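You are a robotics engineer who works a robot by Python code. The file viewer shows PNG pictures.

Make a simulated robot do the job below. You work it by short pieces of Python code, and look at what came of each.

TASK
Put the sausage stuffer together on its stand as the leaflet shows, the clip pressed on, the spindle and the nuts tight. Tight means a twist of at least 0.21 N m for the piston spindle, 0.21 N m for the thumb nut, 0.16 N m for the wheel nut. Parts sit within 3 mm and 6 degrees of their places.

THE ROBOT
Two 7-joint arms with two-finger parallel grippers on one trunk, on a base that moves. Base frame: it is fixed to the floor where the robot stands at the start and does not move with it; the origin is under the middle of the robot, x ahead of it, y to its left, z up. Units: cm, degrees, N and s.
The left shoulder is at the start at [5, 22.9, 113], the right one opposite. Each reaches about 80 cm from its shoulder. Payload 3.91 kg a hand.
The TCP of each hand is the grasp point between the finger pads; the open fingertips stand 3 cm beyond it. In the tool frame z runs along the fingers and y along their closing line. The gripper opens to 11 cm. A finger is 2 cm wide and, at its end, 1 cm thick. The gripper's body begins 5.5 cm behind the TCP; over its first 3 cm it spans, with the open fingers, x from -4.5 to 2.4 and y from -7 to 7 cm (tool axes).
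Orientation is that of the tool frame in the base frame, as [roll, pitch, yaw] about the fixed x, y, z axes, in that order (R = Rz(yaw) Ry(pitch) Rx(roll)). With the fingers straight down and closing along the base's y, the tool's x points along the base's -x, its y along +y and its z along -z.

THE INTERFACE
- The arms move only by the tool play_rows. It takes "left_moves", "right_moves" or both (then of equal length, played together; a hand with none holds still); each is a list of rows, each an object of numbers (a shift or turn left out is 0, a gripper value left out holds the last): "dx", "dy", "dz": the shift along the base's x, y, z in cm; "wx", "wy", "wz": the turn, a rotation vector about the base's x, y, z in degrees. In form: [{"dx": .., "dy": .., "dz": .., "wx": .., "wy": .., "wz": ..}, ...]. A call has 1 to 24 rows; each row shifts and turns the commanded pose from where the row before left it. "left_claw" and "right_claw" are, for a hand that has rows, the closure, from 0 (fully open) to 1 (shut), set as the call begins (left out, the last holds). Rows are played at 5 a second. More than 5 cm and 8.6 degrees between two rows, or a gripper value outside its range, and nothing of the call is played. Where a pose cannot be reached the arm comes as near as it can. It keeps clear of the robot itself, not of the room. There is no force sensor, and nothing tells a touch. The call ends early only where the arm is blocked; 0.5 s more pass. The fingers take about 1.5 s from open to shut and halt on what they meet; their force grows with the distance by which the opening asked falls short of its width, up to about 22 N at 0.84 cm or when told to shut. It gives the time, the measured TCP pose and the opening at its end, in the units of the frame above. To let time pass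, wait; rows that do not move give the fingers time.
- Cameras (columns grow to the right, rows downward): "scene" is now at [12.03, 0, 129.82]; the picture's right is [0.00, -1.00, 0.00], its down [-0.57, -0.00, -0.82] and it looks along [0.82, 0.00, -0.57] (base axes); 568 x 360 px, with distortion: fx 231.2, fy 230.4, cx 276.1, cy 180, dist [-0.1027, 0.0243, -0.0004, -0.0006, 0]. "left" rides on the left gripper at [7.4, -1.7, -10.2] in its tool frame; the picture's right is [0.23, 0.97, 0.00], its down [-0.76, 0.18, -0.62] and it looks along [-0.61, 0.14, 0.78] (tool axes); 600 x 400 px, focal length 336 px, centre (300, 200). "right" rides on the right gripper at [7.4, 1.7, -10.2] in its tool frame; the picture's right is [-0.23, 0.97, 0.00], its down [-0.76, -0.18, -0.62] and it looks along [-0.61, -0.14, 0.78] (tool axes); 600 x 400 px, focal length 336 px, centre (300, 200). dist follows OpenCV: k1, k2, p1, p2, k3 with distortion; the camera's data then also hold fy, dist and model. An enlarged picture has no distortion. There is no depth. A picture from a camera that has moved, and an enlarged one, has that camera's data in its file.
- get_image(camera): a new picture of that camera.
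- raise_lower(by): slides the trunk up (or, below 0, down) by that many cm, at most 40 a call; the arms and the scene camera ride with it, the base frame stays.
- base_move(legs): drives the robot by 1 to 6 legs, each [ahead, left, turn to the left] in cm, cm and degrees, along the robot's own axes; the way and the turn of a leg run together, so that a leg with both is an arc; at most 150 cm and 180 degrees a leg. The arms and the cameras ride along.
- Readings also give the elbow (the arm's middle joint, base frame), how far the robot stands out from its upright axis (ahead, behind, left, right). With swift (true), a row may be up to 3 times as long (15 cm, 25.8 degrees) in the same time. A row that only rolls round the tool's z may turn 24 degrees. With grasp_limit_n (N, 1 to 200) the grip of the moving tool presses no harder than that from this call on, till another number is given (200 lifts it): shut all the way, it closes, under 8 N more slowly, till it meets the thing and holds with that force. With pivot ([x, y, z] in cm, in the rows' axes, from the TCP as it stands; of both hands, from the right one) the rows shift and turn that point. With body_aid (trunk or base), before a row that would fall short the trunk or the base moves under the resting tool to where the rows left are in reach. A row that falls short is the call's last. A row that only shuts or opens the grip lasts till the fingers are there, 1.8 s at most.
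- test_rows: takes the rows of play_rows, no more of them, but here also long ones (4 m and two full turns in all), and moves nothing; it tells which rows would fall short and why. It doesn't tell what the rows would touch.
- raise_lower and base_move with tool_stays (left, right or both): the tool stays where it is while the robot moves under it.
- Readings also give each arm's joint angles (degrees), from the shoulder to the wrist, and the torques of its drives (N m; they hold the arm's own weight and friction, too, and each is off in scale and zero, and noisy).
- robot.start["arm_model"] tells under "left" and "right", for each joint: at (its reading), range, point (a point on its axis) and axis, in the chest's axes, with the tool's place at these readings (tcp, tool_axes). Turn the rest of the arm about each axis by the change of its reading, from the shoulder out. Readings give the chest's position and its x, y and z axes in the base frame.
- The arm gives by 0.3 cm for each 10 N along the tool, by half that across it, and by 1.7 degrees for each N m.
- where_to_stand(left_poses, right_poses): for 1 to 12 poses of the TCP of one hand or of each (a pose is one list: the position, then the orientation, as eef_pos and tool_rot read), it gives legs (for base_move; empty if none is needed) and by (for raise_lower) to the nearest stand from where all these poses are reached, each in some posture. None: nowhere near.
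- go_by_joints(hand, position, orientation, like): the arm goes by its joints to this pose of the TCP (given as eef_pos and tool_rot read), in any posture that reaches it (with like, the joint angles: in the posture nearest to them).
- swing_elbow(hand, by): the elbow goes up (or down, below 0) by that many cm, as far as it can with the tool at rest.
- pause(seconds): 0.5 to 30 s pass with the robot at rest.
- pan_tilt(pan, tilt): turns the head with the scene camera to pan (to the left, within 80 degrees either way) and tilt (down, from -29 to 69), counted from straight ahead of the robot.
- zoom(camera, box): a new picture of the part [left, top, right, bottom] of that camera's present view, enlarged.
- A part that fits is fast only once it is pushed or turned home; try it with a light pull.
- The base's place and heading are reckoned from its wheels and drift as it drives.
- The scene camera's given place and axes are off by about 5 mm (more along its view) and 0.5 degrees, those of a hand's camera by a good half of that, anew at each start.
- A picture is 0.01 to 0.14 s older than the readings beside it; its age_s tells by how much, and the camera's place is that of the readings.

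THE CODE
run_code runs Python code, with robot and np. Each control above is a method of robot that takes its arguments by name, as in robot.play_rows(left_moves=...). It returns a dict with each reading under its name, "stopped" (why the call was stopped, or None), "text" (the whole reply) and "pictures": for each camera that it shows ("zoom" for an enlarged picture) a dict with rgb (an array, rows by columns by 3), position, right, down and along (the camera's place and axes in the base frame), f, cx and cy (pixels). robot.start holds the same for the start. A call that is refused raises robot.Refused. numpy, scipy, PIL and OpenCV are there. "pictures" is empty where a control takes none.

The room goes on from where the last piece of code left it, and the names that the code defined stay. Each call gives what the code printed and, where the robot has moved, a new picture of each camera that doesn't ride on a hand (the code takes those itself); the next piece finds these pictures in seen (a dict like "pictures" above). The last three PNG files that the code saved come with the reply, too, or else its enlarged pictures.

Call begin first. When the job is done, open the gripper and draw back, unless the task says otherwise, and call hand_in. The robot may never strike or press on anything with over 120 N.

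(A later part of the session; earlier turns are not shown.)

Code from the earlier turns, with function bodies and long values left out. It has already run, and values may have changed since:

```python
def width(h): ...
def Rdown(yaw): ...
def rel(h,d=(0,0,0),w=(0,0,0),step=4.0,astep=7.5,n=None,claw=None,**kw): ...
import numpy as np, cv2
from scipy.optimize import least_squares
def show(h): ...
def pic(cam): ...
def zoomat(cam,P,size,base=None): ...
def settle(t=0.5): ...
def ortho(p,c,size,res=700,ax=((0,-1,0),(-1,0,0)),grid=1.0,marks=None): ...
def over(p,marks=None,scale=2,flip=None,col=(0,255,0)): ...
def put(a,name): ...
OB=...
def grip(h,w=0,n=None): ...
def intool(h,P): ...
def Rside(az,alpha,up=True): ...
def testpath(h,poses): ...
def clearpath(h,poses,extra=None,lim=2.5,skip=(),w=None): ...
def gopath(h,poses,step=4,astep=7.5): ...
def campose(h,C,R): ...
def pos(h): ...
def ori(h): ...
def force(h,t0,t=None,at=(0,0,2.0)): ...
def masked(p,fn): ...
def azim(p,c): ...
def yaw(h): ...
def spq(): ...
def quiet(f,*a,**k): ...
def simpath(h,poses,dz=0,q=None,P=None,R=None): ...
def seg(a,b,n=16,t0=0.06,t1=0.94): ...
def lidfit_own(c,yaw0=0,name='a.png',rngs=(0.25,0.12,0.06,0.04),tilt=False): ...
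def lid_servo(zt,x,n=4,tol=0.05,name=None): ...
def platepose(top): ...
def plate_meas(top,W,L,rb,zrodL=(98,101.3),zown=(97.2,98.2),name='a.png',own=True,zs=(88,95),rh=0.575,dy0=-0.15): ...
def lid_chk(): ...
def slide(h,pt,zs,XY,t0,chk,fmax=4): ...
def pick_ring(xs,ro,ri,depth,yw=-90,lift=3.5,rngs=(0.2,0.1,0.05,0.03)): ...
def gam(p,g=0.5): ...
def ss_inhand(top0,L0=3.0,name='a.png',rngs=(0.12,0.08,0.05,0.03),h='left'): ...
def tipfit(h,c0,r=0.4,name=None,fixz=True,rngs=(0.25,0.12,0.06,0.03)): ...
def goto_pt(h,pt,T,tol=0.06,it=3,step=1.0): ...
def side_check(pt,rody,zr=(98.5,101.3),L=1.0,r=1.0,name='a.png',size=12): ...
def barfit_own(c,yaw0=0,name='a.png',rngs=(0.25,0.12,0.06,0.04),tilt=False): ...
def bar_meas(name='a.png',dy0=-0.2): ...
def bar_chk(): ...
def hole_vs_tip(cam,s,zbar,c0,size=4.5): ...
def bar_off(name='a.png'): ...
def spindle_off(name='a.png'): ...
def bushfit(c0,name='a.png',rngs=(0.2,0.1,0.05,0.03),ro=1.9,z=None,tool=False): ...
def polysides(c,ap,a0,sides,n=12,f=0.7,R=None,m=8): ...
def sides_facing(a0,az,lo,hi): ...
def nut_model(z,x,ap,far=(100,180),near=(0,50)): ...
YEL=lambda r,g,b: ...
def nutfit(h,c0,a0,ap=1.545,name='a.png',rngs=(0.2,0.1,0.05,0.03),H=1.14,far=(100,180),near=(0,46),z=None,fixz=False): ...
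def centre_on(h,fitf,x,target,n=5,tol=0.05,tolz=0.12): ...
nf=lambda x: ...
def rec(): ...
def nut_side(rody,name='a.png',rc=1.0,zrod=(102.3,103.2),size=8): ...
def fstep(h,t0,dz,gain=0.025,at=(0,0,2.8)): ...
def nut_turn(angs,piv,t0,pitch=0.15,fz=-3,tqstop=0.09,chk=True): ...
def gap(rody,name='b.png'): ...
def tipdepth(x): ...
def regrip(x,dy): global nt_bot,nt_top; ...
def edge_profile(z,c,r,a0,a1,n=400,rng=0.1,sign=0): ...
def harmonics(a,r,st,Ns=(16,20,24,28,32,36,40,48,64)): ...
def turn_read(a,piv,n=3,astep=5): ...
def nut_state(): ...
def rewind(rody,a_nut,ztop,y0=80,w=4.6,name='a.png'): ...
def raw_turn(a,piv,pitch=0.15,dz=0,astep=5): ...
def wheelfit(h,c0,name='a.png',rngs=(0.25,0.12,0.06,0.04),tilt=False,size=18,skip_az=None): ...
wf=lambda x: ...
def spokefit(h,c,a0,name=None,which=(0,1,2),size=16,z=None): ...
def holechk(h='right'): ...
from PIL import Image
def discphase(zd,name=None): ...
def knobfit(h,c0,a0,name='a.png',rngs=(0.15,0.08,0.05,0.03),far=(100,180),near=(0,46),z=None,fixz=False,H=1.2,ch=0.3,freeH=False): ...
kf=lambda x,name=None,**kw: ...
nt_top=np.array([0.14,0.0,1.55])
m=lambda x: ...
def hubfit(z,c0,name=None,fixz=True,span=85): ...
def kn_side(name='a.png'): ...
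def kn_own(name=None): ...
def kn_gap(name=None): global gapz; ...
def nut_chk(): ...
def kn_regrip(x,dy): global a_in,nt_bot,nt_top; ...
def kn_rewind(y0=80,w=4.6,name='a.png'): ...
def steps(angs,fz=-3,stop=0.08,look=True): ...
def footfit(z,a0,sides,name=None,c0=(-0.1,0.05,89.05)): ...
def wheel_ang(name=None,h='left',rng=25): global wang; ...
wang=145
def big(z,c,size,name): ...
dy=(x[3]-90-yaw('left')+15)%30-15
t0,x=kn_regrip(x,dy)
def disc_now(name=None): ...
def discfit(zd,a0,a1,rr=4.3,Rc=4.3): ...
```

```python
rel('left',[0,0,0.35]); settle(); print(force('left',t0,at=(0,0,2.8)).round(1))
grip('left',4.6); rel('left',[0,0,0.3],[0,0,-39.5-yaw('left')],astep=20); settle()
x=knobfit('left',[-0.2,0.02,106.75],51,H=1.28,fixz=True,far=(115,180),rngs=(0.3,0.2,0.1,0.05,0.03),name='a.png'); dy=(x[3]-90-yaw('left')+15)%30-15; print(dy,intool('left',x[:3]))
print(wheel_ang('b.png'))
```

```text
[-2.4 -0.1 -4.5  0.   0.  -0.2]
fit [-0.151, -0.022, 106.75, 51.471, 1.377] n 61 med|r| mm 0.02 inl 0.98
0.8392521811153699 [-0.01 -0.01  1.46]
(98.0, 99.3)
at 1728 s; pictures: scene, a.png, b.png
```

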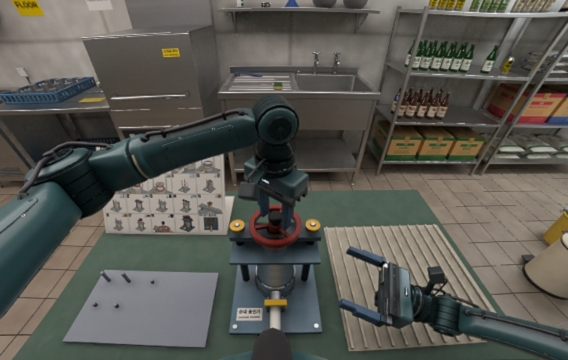

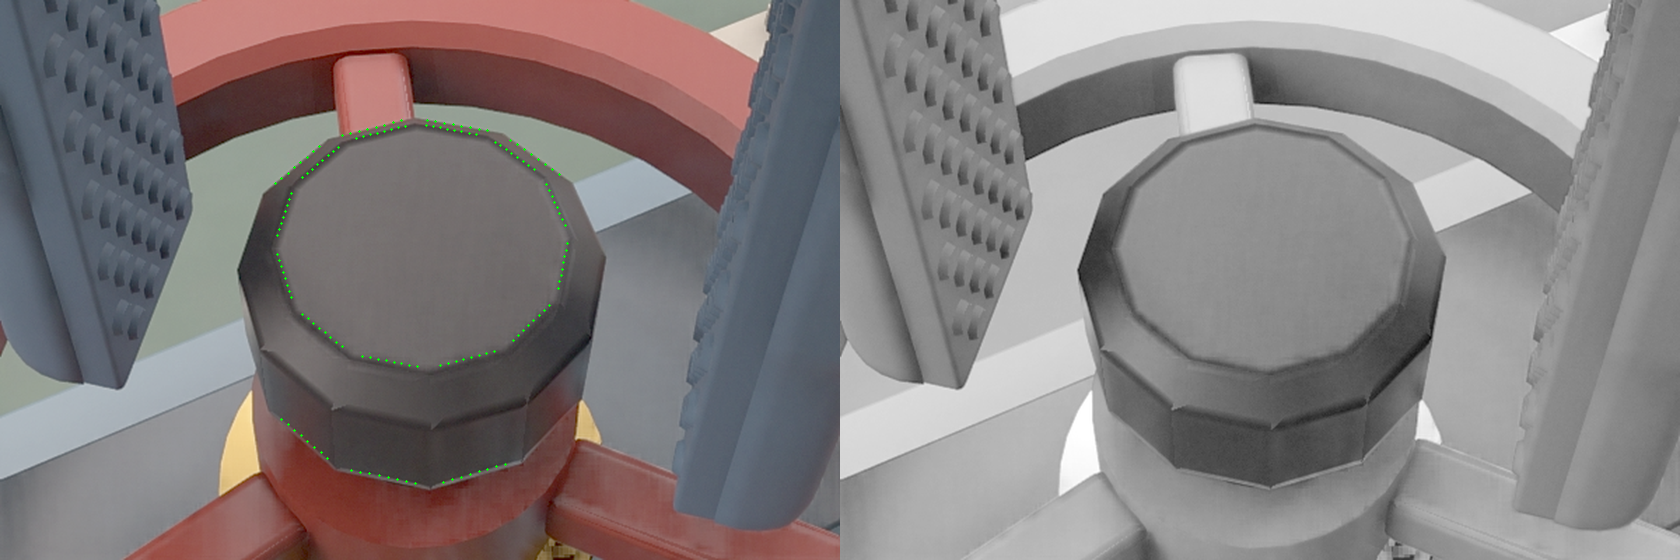

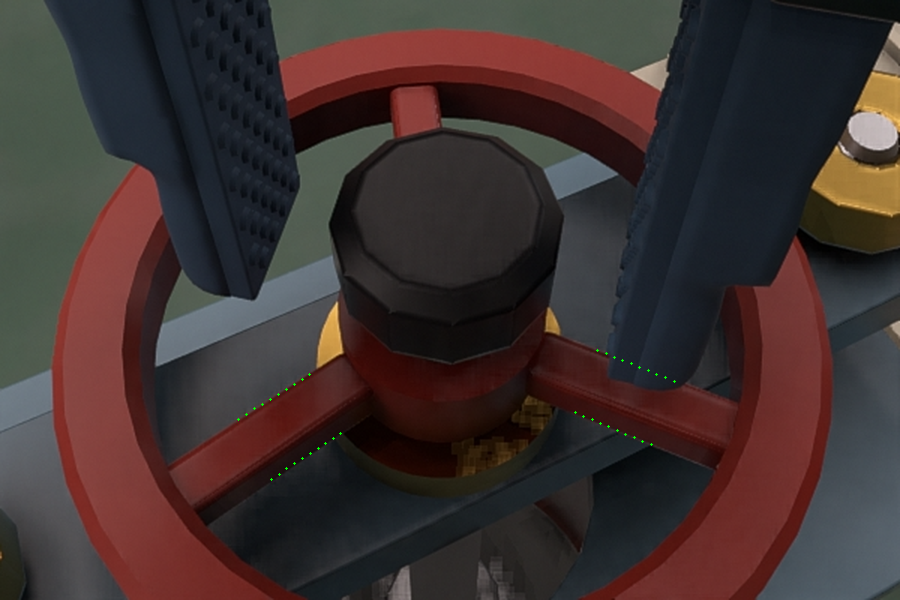

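```python
t0,x=kn_regrip(x,dy); piv=(nt_top[0]-0.10,0.02)
rel('left',[0,0,-0.06]); settle(); print(force('left',t0,at=(0,0,2.8))[:3], wheel_ang())
ok=steps([8,8,8,8],fz=-2,stop=0.3)
if ok:
    ok=steps([float(np.clip(wang-61.5,1,9))],fz=-2,stop=0.3)
print(wheel_ang('a.png'))
```

```text
in tool [ 0.05 -0.07  1.62]
w 2.8 top [0.03 0.01 1.65] F [0.5 0.9 0.3] tq7 base 0.05
[-0.34  2.86 -2.46] (100.3, 100.1)
yaw -46.1 T 0.205 later 0.135 w 2.8 F [ 2.2 -0.3  0.1] z 104.32 ('wheel', (95.6, 93.0))
yaw -54.2 T 0.165 later 0.075 w 2.8 F [ 0.2  0.2 -0.1] z 104.31 ('wheel', (87.0, 85.1))
yaw -62.3 T 0.165 later 0.145 w 2.8 F [-0.  -0.2 -2.7] z 104.30 ('wheel', (78.1, 77.6))
yaw -70.1 T 0.205 later 0.125 w 2.8 F [0.6 1.  0.1] z 104.25 ('wheel', (70.3, 70.4))
yaw -79.1 T 0.135 later 0.155 w 2.8 F [ 0.1  2.2 -2.5] z 104.26 ('wheel', (64.2, 62.4))
(64.7, 62.4)
at 1740 s; pictures: scene, a.png
```

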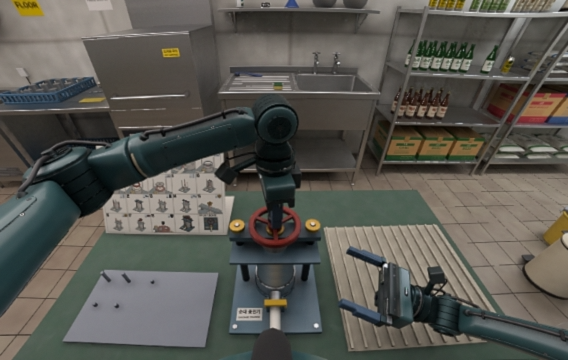

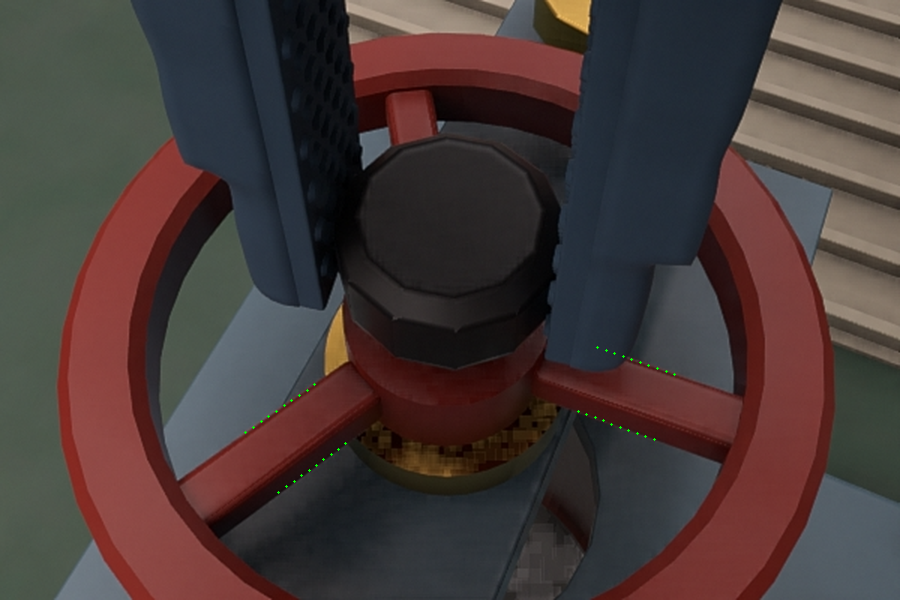

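```python
def wheel_exact(h='left',name=None):
    z1=zoomat(h,[-0.15,0,104.0],13); hc=hubfit(z1,[-0.15,0.0,104.3],span=70); az=azim(z1,hc[:2])
    wh=[k for k in range(3) if abs((wang+120*k-az+180)%360-180)<110]
    s=quiet(spokefit,h,hc,wang,which=wh,z=z1,name=name); print('hub',hc,'spoke',s); return s[0]
wang=wheel_exact(name='a.png')
if wang>61: steps([wang-60.2],fz=-2,stop=0.3,look=False); wang=wheel_exact(name='a.png')
print(disc_now('b.png'))
```

```text
hub [ -0.17   0.18 104.3 ] spoke [62.93  0.35  0.32  1.06]
yaw -81.7 T 0.255 later 0.215 w 2.8 F [ 2.5  0.2 -2.7] z 104.29 
hub [ -0.08   0.19 104.3 ] spoke [60.62  0.35  0.32  1.05]
arc 231.0 248.0 160 (0.0013, 3.75, [-0.2, 0.22]) 0.006
3.75
at 1741 s; pictures: scene, a.png, b.png
```

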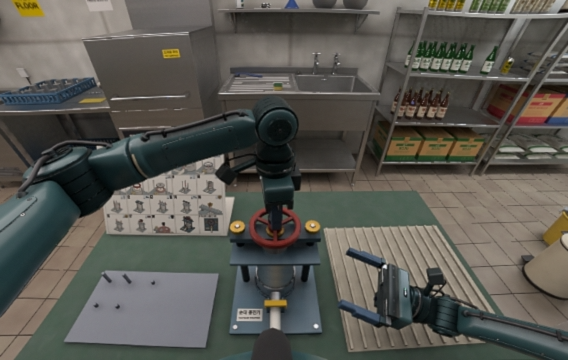

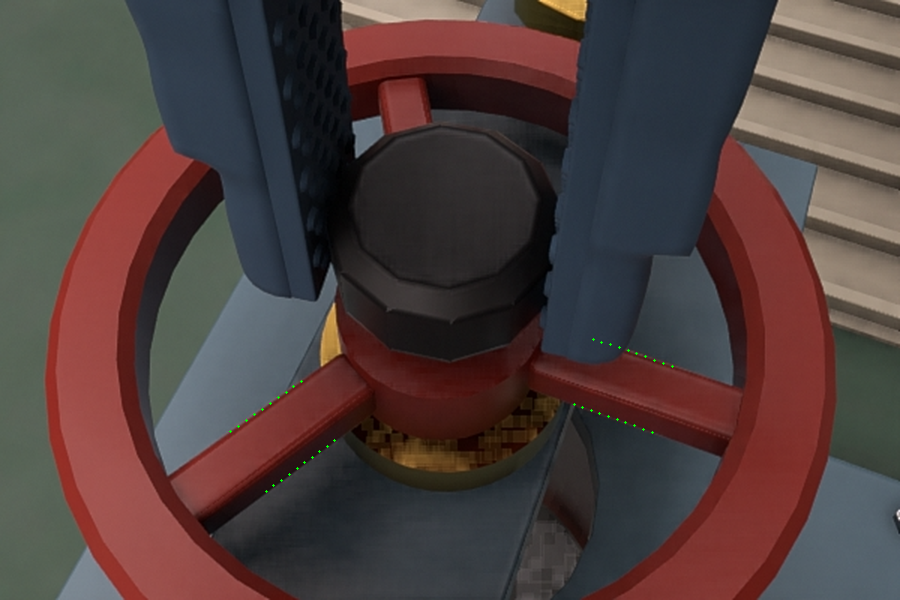

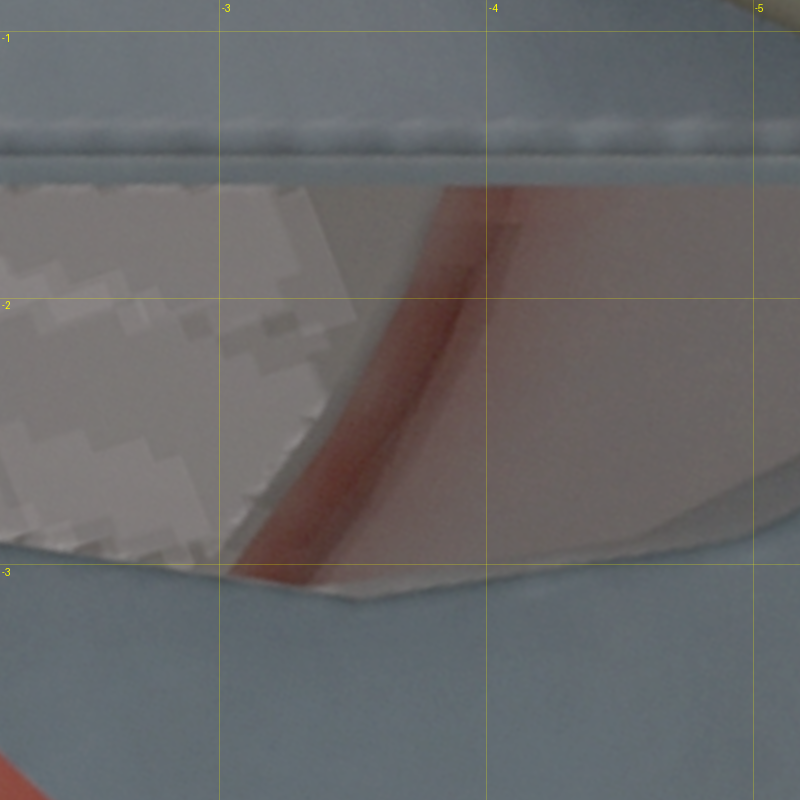

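```python
rel('left',[0,0,0.06]); grip('left',5.5); rel('left',[0,0,7],step=1.5); settle()
OB['wnut']=('cyl',0,0,1.6,104,106.8)
wang=wheel_exact(name='a.png')
z1=zoomat('left',[0,0,103],24); put(ortho(z1,[0,0,104.1],22,res=900),'b.png')
zs=zoomat('scene',[-2,0,94],34); put(over(zs,None,2),'c.png')
```

```text
hub [ -0.13   0.13 104.3 ] spoke [60.41  0.35  0.26  1.09]
at 1744 s; pictures: scene, a.png, b.png, c.png
```

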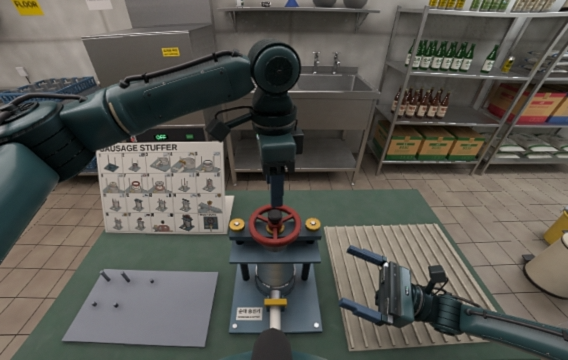

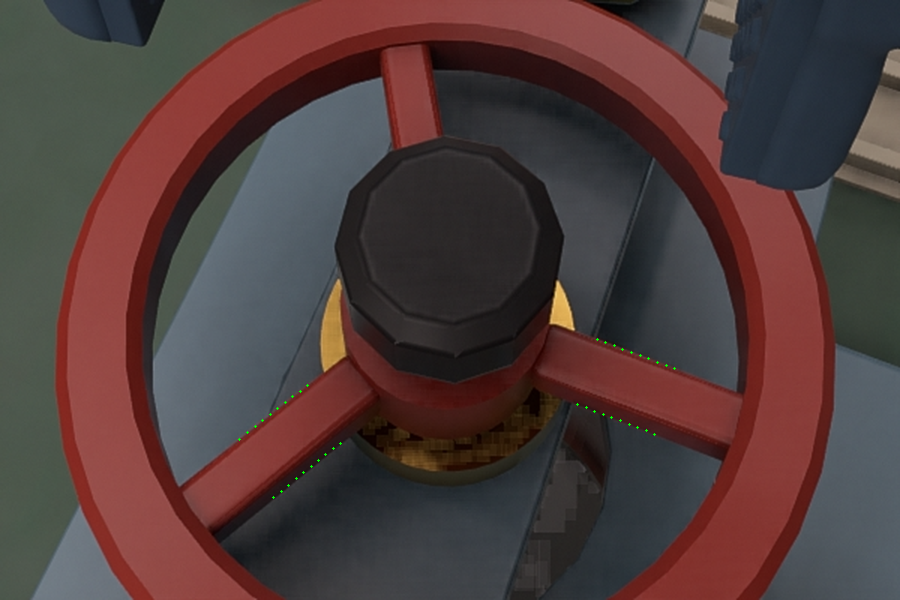

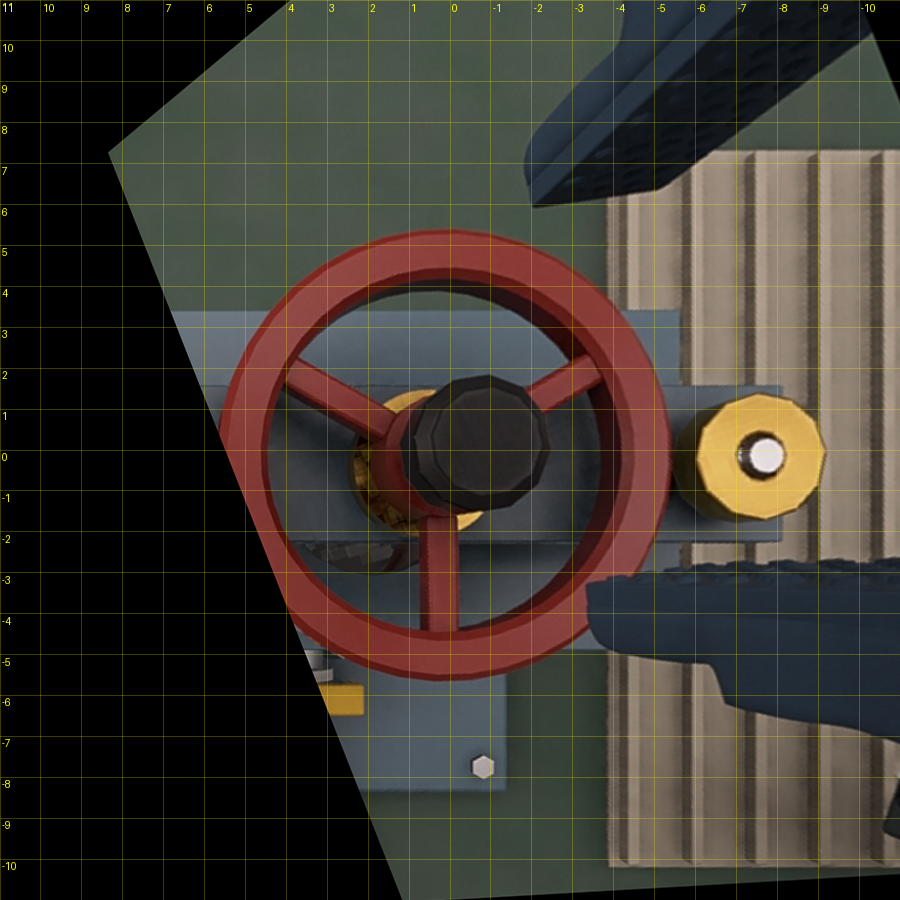

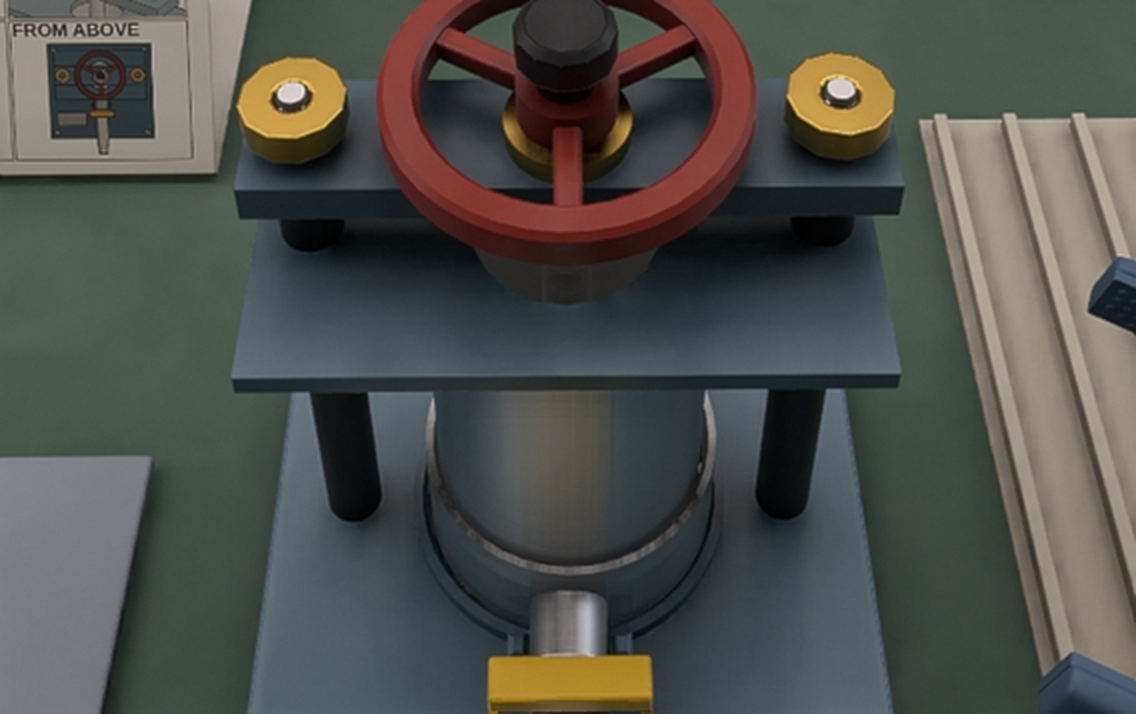

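```python
robot.pan_tilt(pan=0,tilt=52)
zs=zoomat('scene',[-9,0,84],24); put(over(zs,[seg(np.array([-5.,0,84.45]),np.array([-17.5,0,84.0]),12)],2),'a.png')
put(ortho(zs,[-9,0,84],20,res=900),'b.png')
Rl2=Rside(78,72); Pl2=campose('right',[-15,-29,104],Rl2); print(Pl2,clearpath('right',[(Pl2,Rl2)],lim=4),testpath('right',[(Pl2,Rl2)])); simpath('right',[(Pl2,Rl2)])
```

```text
[-15.12 -21.39  93.81] {} every row is in reach
  q [  33.   83.  -83.  116.   -6.   36. -134.] err 0.00 margin 28 elbow [-36. -53. 120.] {}
at 1745 s; pictures: scene, a.png, b.png
```

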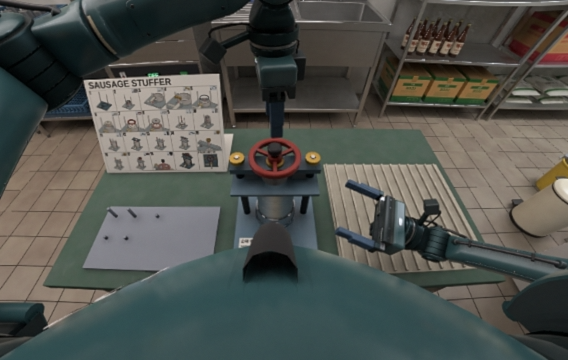

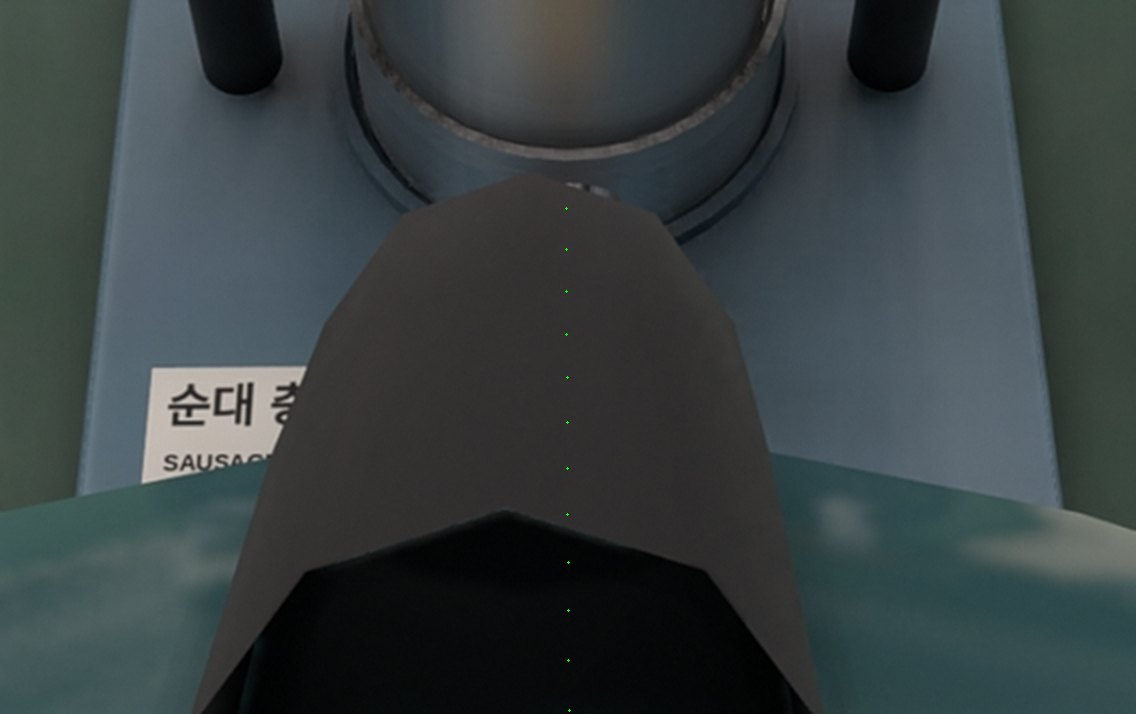

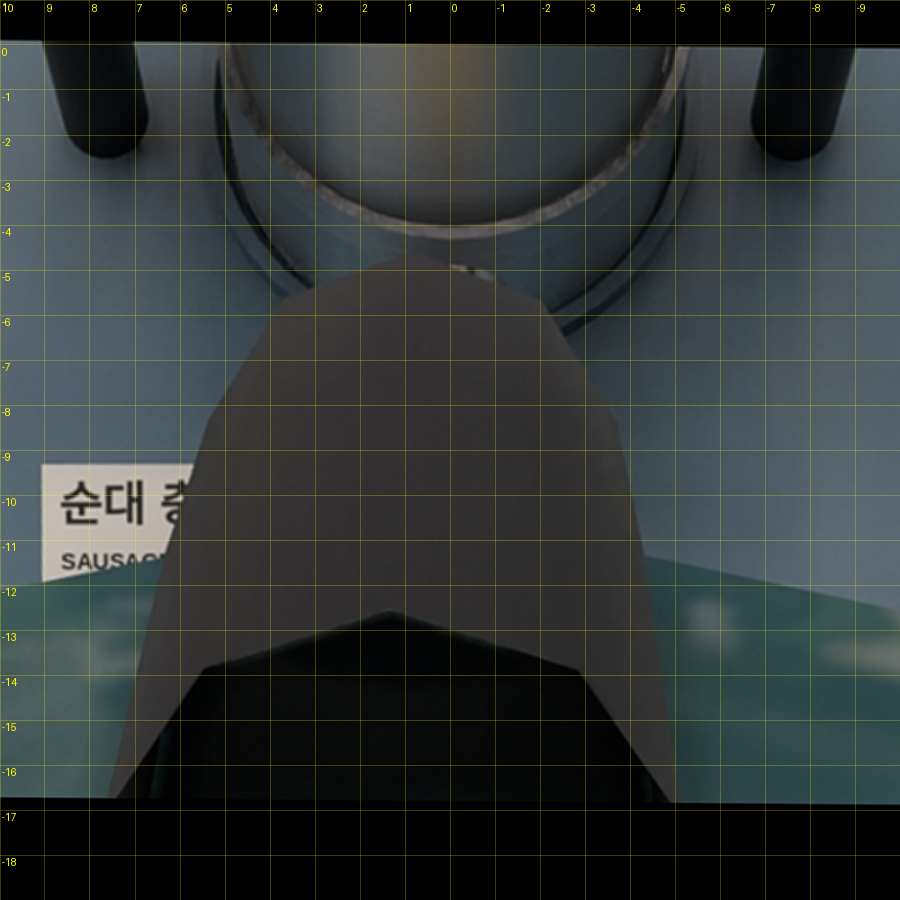

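```python
robot.pan_tilt(pan=0,tilt=38)
gopath('right',[(Pl2,Rl2)],step=2.5); show('right')
put(over(gam(zoomat('right',[-8.5,0,84],14)),None,2),'a.png')
zs=zoomat('scene',[-9,0,84.5],18); put(ortho(zs,[-10,0,83.3],16,res=900),'b.png')
put(pic('right')['rgb'],'c.png')
```

```text
right P [-14.98 -21.42  93.84] rot(vs down) [ 63.25  50.7  -87.03] w 11.0 j [  32.5   83.4  -82.4  115.7   -5.8   36.2 -134.3] tq [ 4.86  7.82  5.02  1.07  0.2   0.67 -0.11] elbow [-36.18 -53.15 119.88] chest [-44.1   -0.   124.46]
at 1748 s; pictures: scene, a.png, b.png, c.png
```

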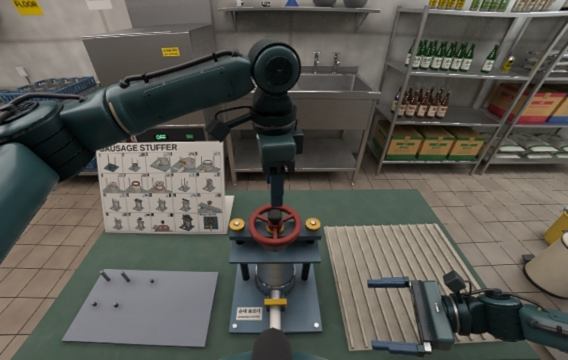

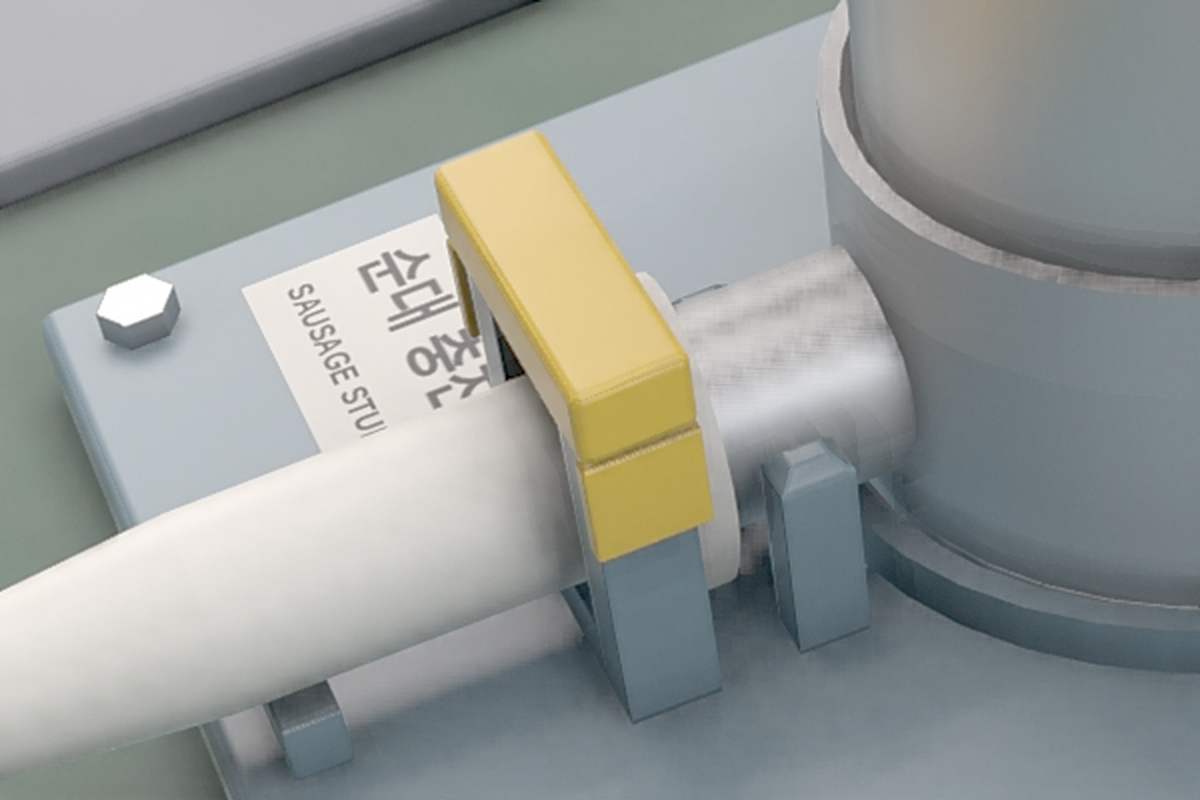

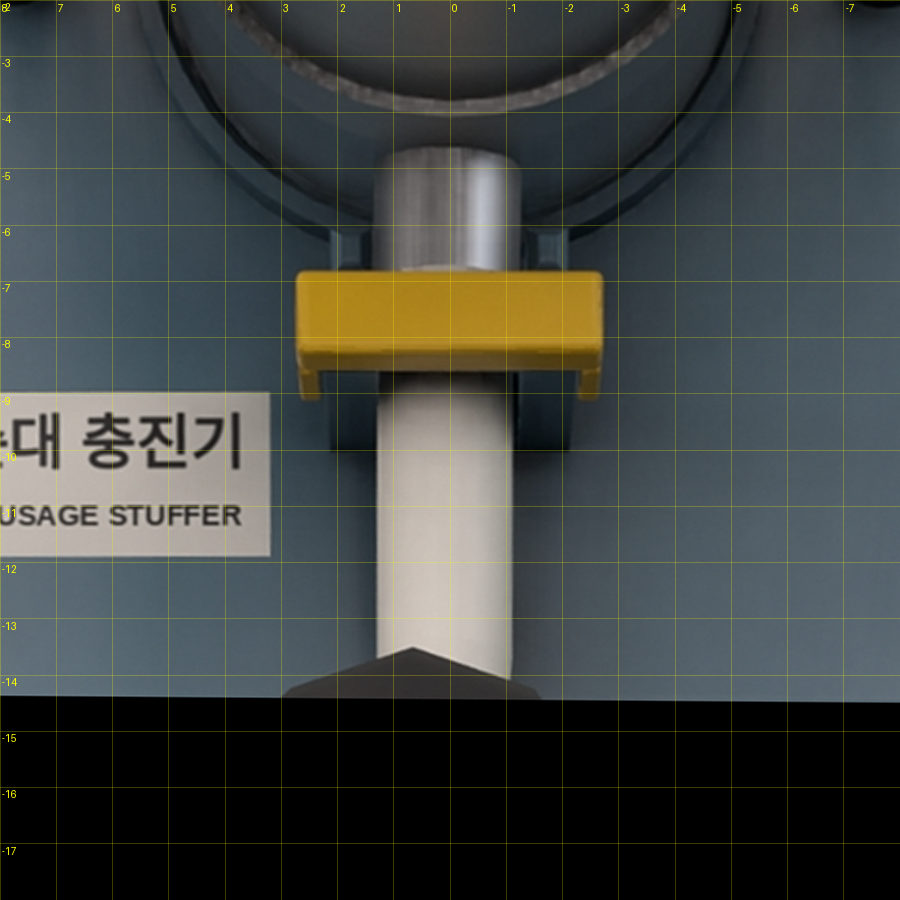

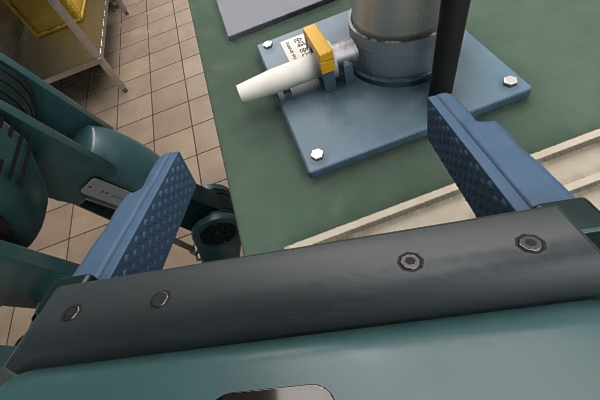

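```python
grip('left',11)
pL=[((-4,22,118),Rdown(-80)),((-10,32,116),Rdown(-80))]
pR=[((-14,-30,108),Rside(78,72))]
for h,p in (('left',pL),('right',pR)):
    print(h,clearpath(h,p,lim=4),testpath(h,p)); simpath(h,p)
```

```text
left {} every row is in reach
  q [  96.   53.  -73.  113.  102. -108.  -17.] err 0.00 margin 7 elbow [-19.  46. 127.] {}
  q [  94.   76.  -72.  124.  103. -107.  -30.] err 0.00 margin 8 elbow [-30.  53. 126.] {}
right {} every row is in reach
  q [  40.  105.  -71.  119.   -6.   56. -116.] err 0.00 margin 25 elbow [-43. -53. 130.] {}
at 1750 s; pictures: scene
```

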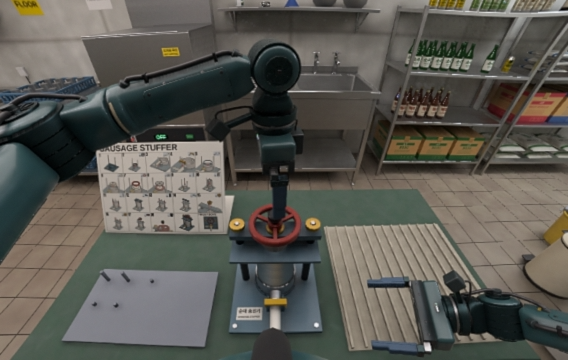

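```python
gopath('left',pL); gopath('right',pR); robot.pause(seconds=5)
show('left'); show('right')
put(over(zoomat('scene',[-2,0,95],46),None,2),'a.png')
z=robot.zoom(camera='scene',box=[30,120,540,360])['pictures']['zoom']; Image.fromarray(z['rgb']).resize((1136,720),Image.LANCZOS).save('b.png')
put(over(zoomat('right',[0,0,96],36),None,2),'c.png')
```

```text
left P [ -9.98  32.01 115.93] rot(vs down) [ -0.33   0.14 -79.96] w 11.01 j [ 101.1   75.4  -77.2  122.6  106.  -108.2  -29.7] tq [ 7.97 -2.31  4.52 -1.36  0.03  0.05  0.06] elbow [-29.42  52.41 125.25] chest [-44.17   0.04 122.92]
right P [-14.15 -29.92 108.04] rot(vs down) [ 62.48  50.85 -87.15] w 11.0 j [  40.6  107.   -68.6  120.2   -5.8   57.  -113.4] tq [ 4.15  8.22  5.74 -1.34  0.53  0.35 -0.15] elbow [-43.39 -53.14 128.89] chest [-44.17   0.04 122.92]
at 1760 s; pictures: scene, a.png, b.png, c.png
```

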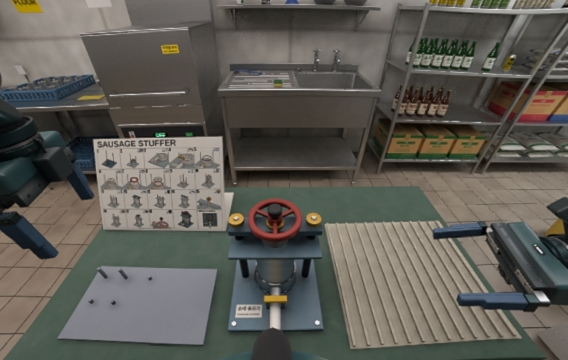

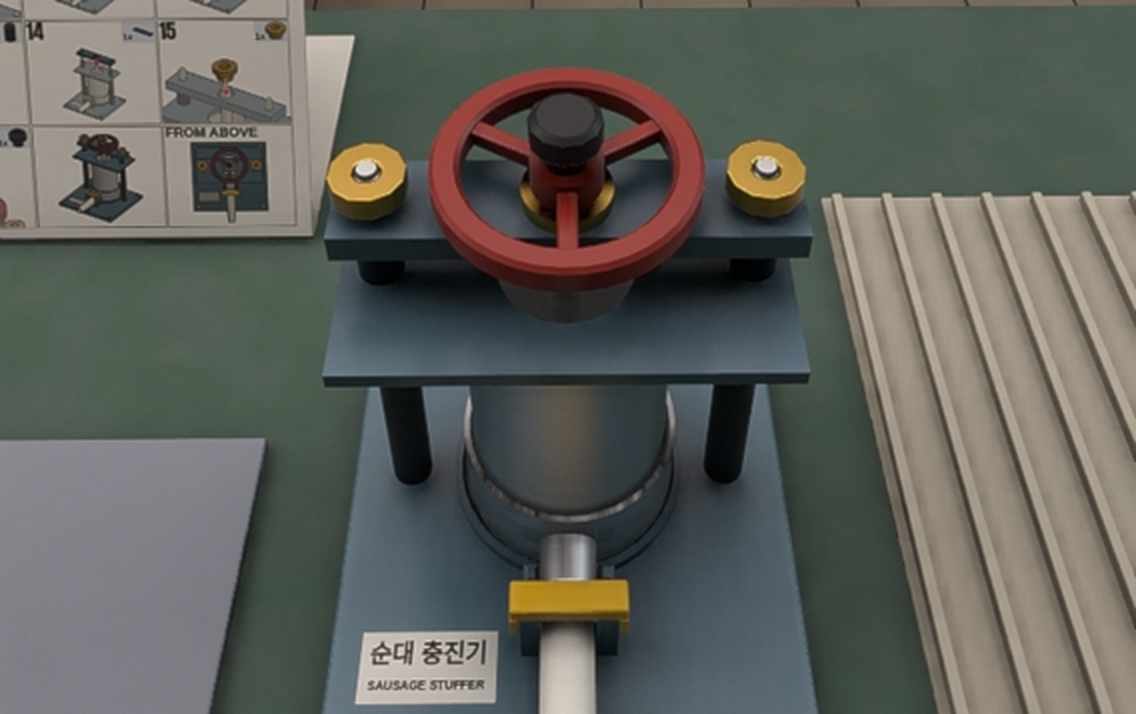

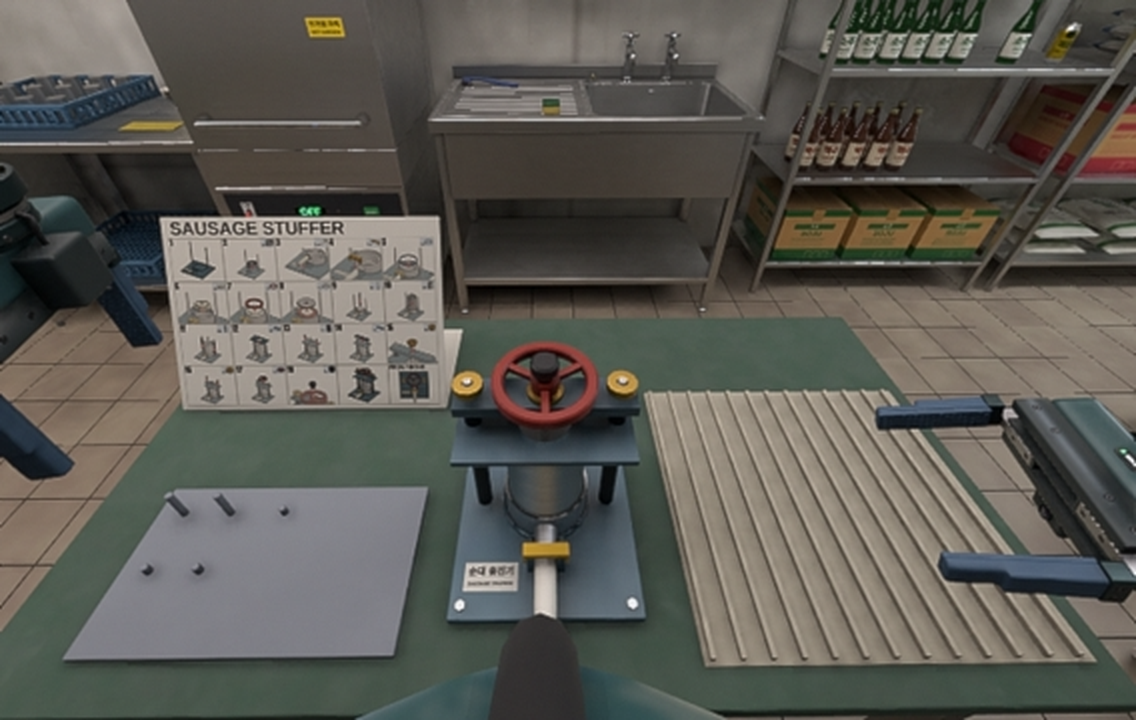

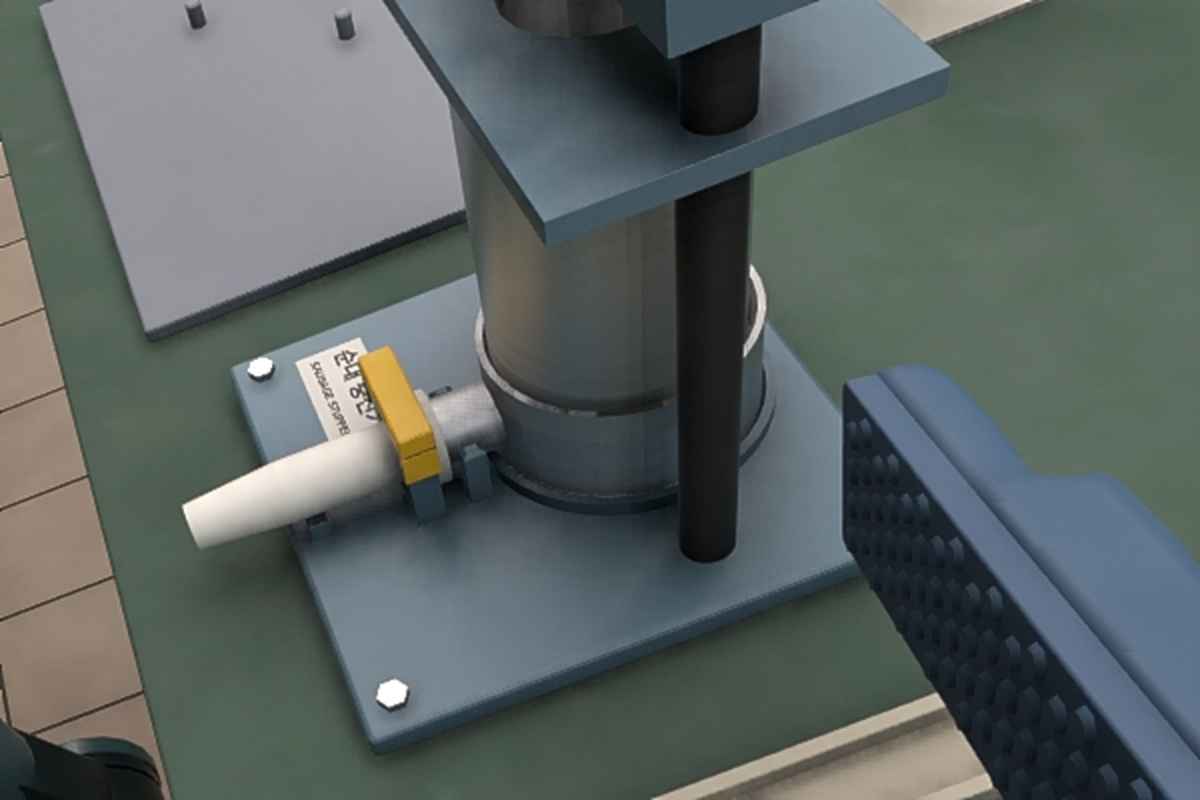

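Request:
hand_in()

```text
Handed in.
```

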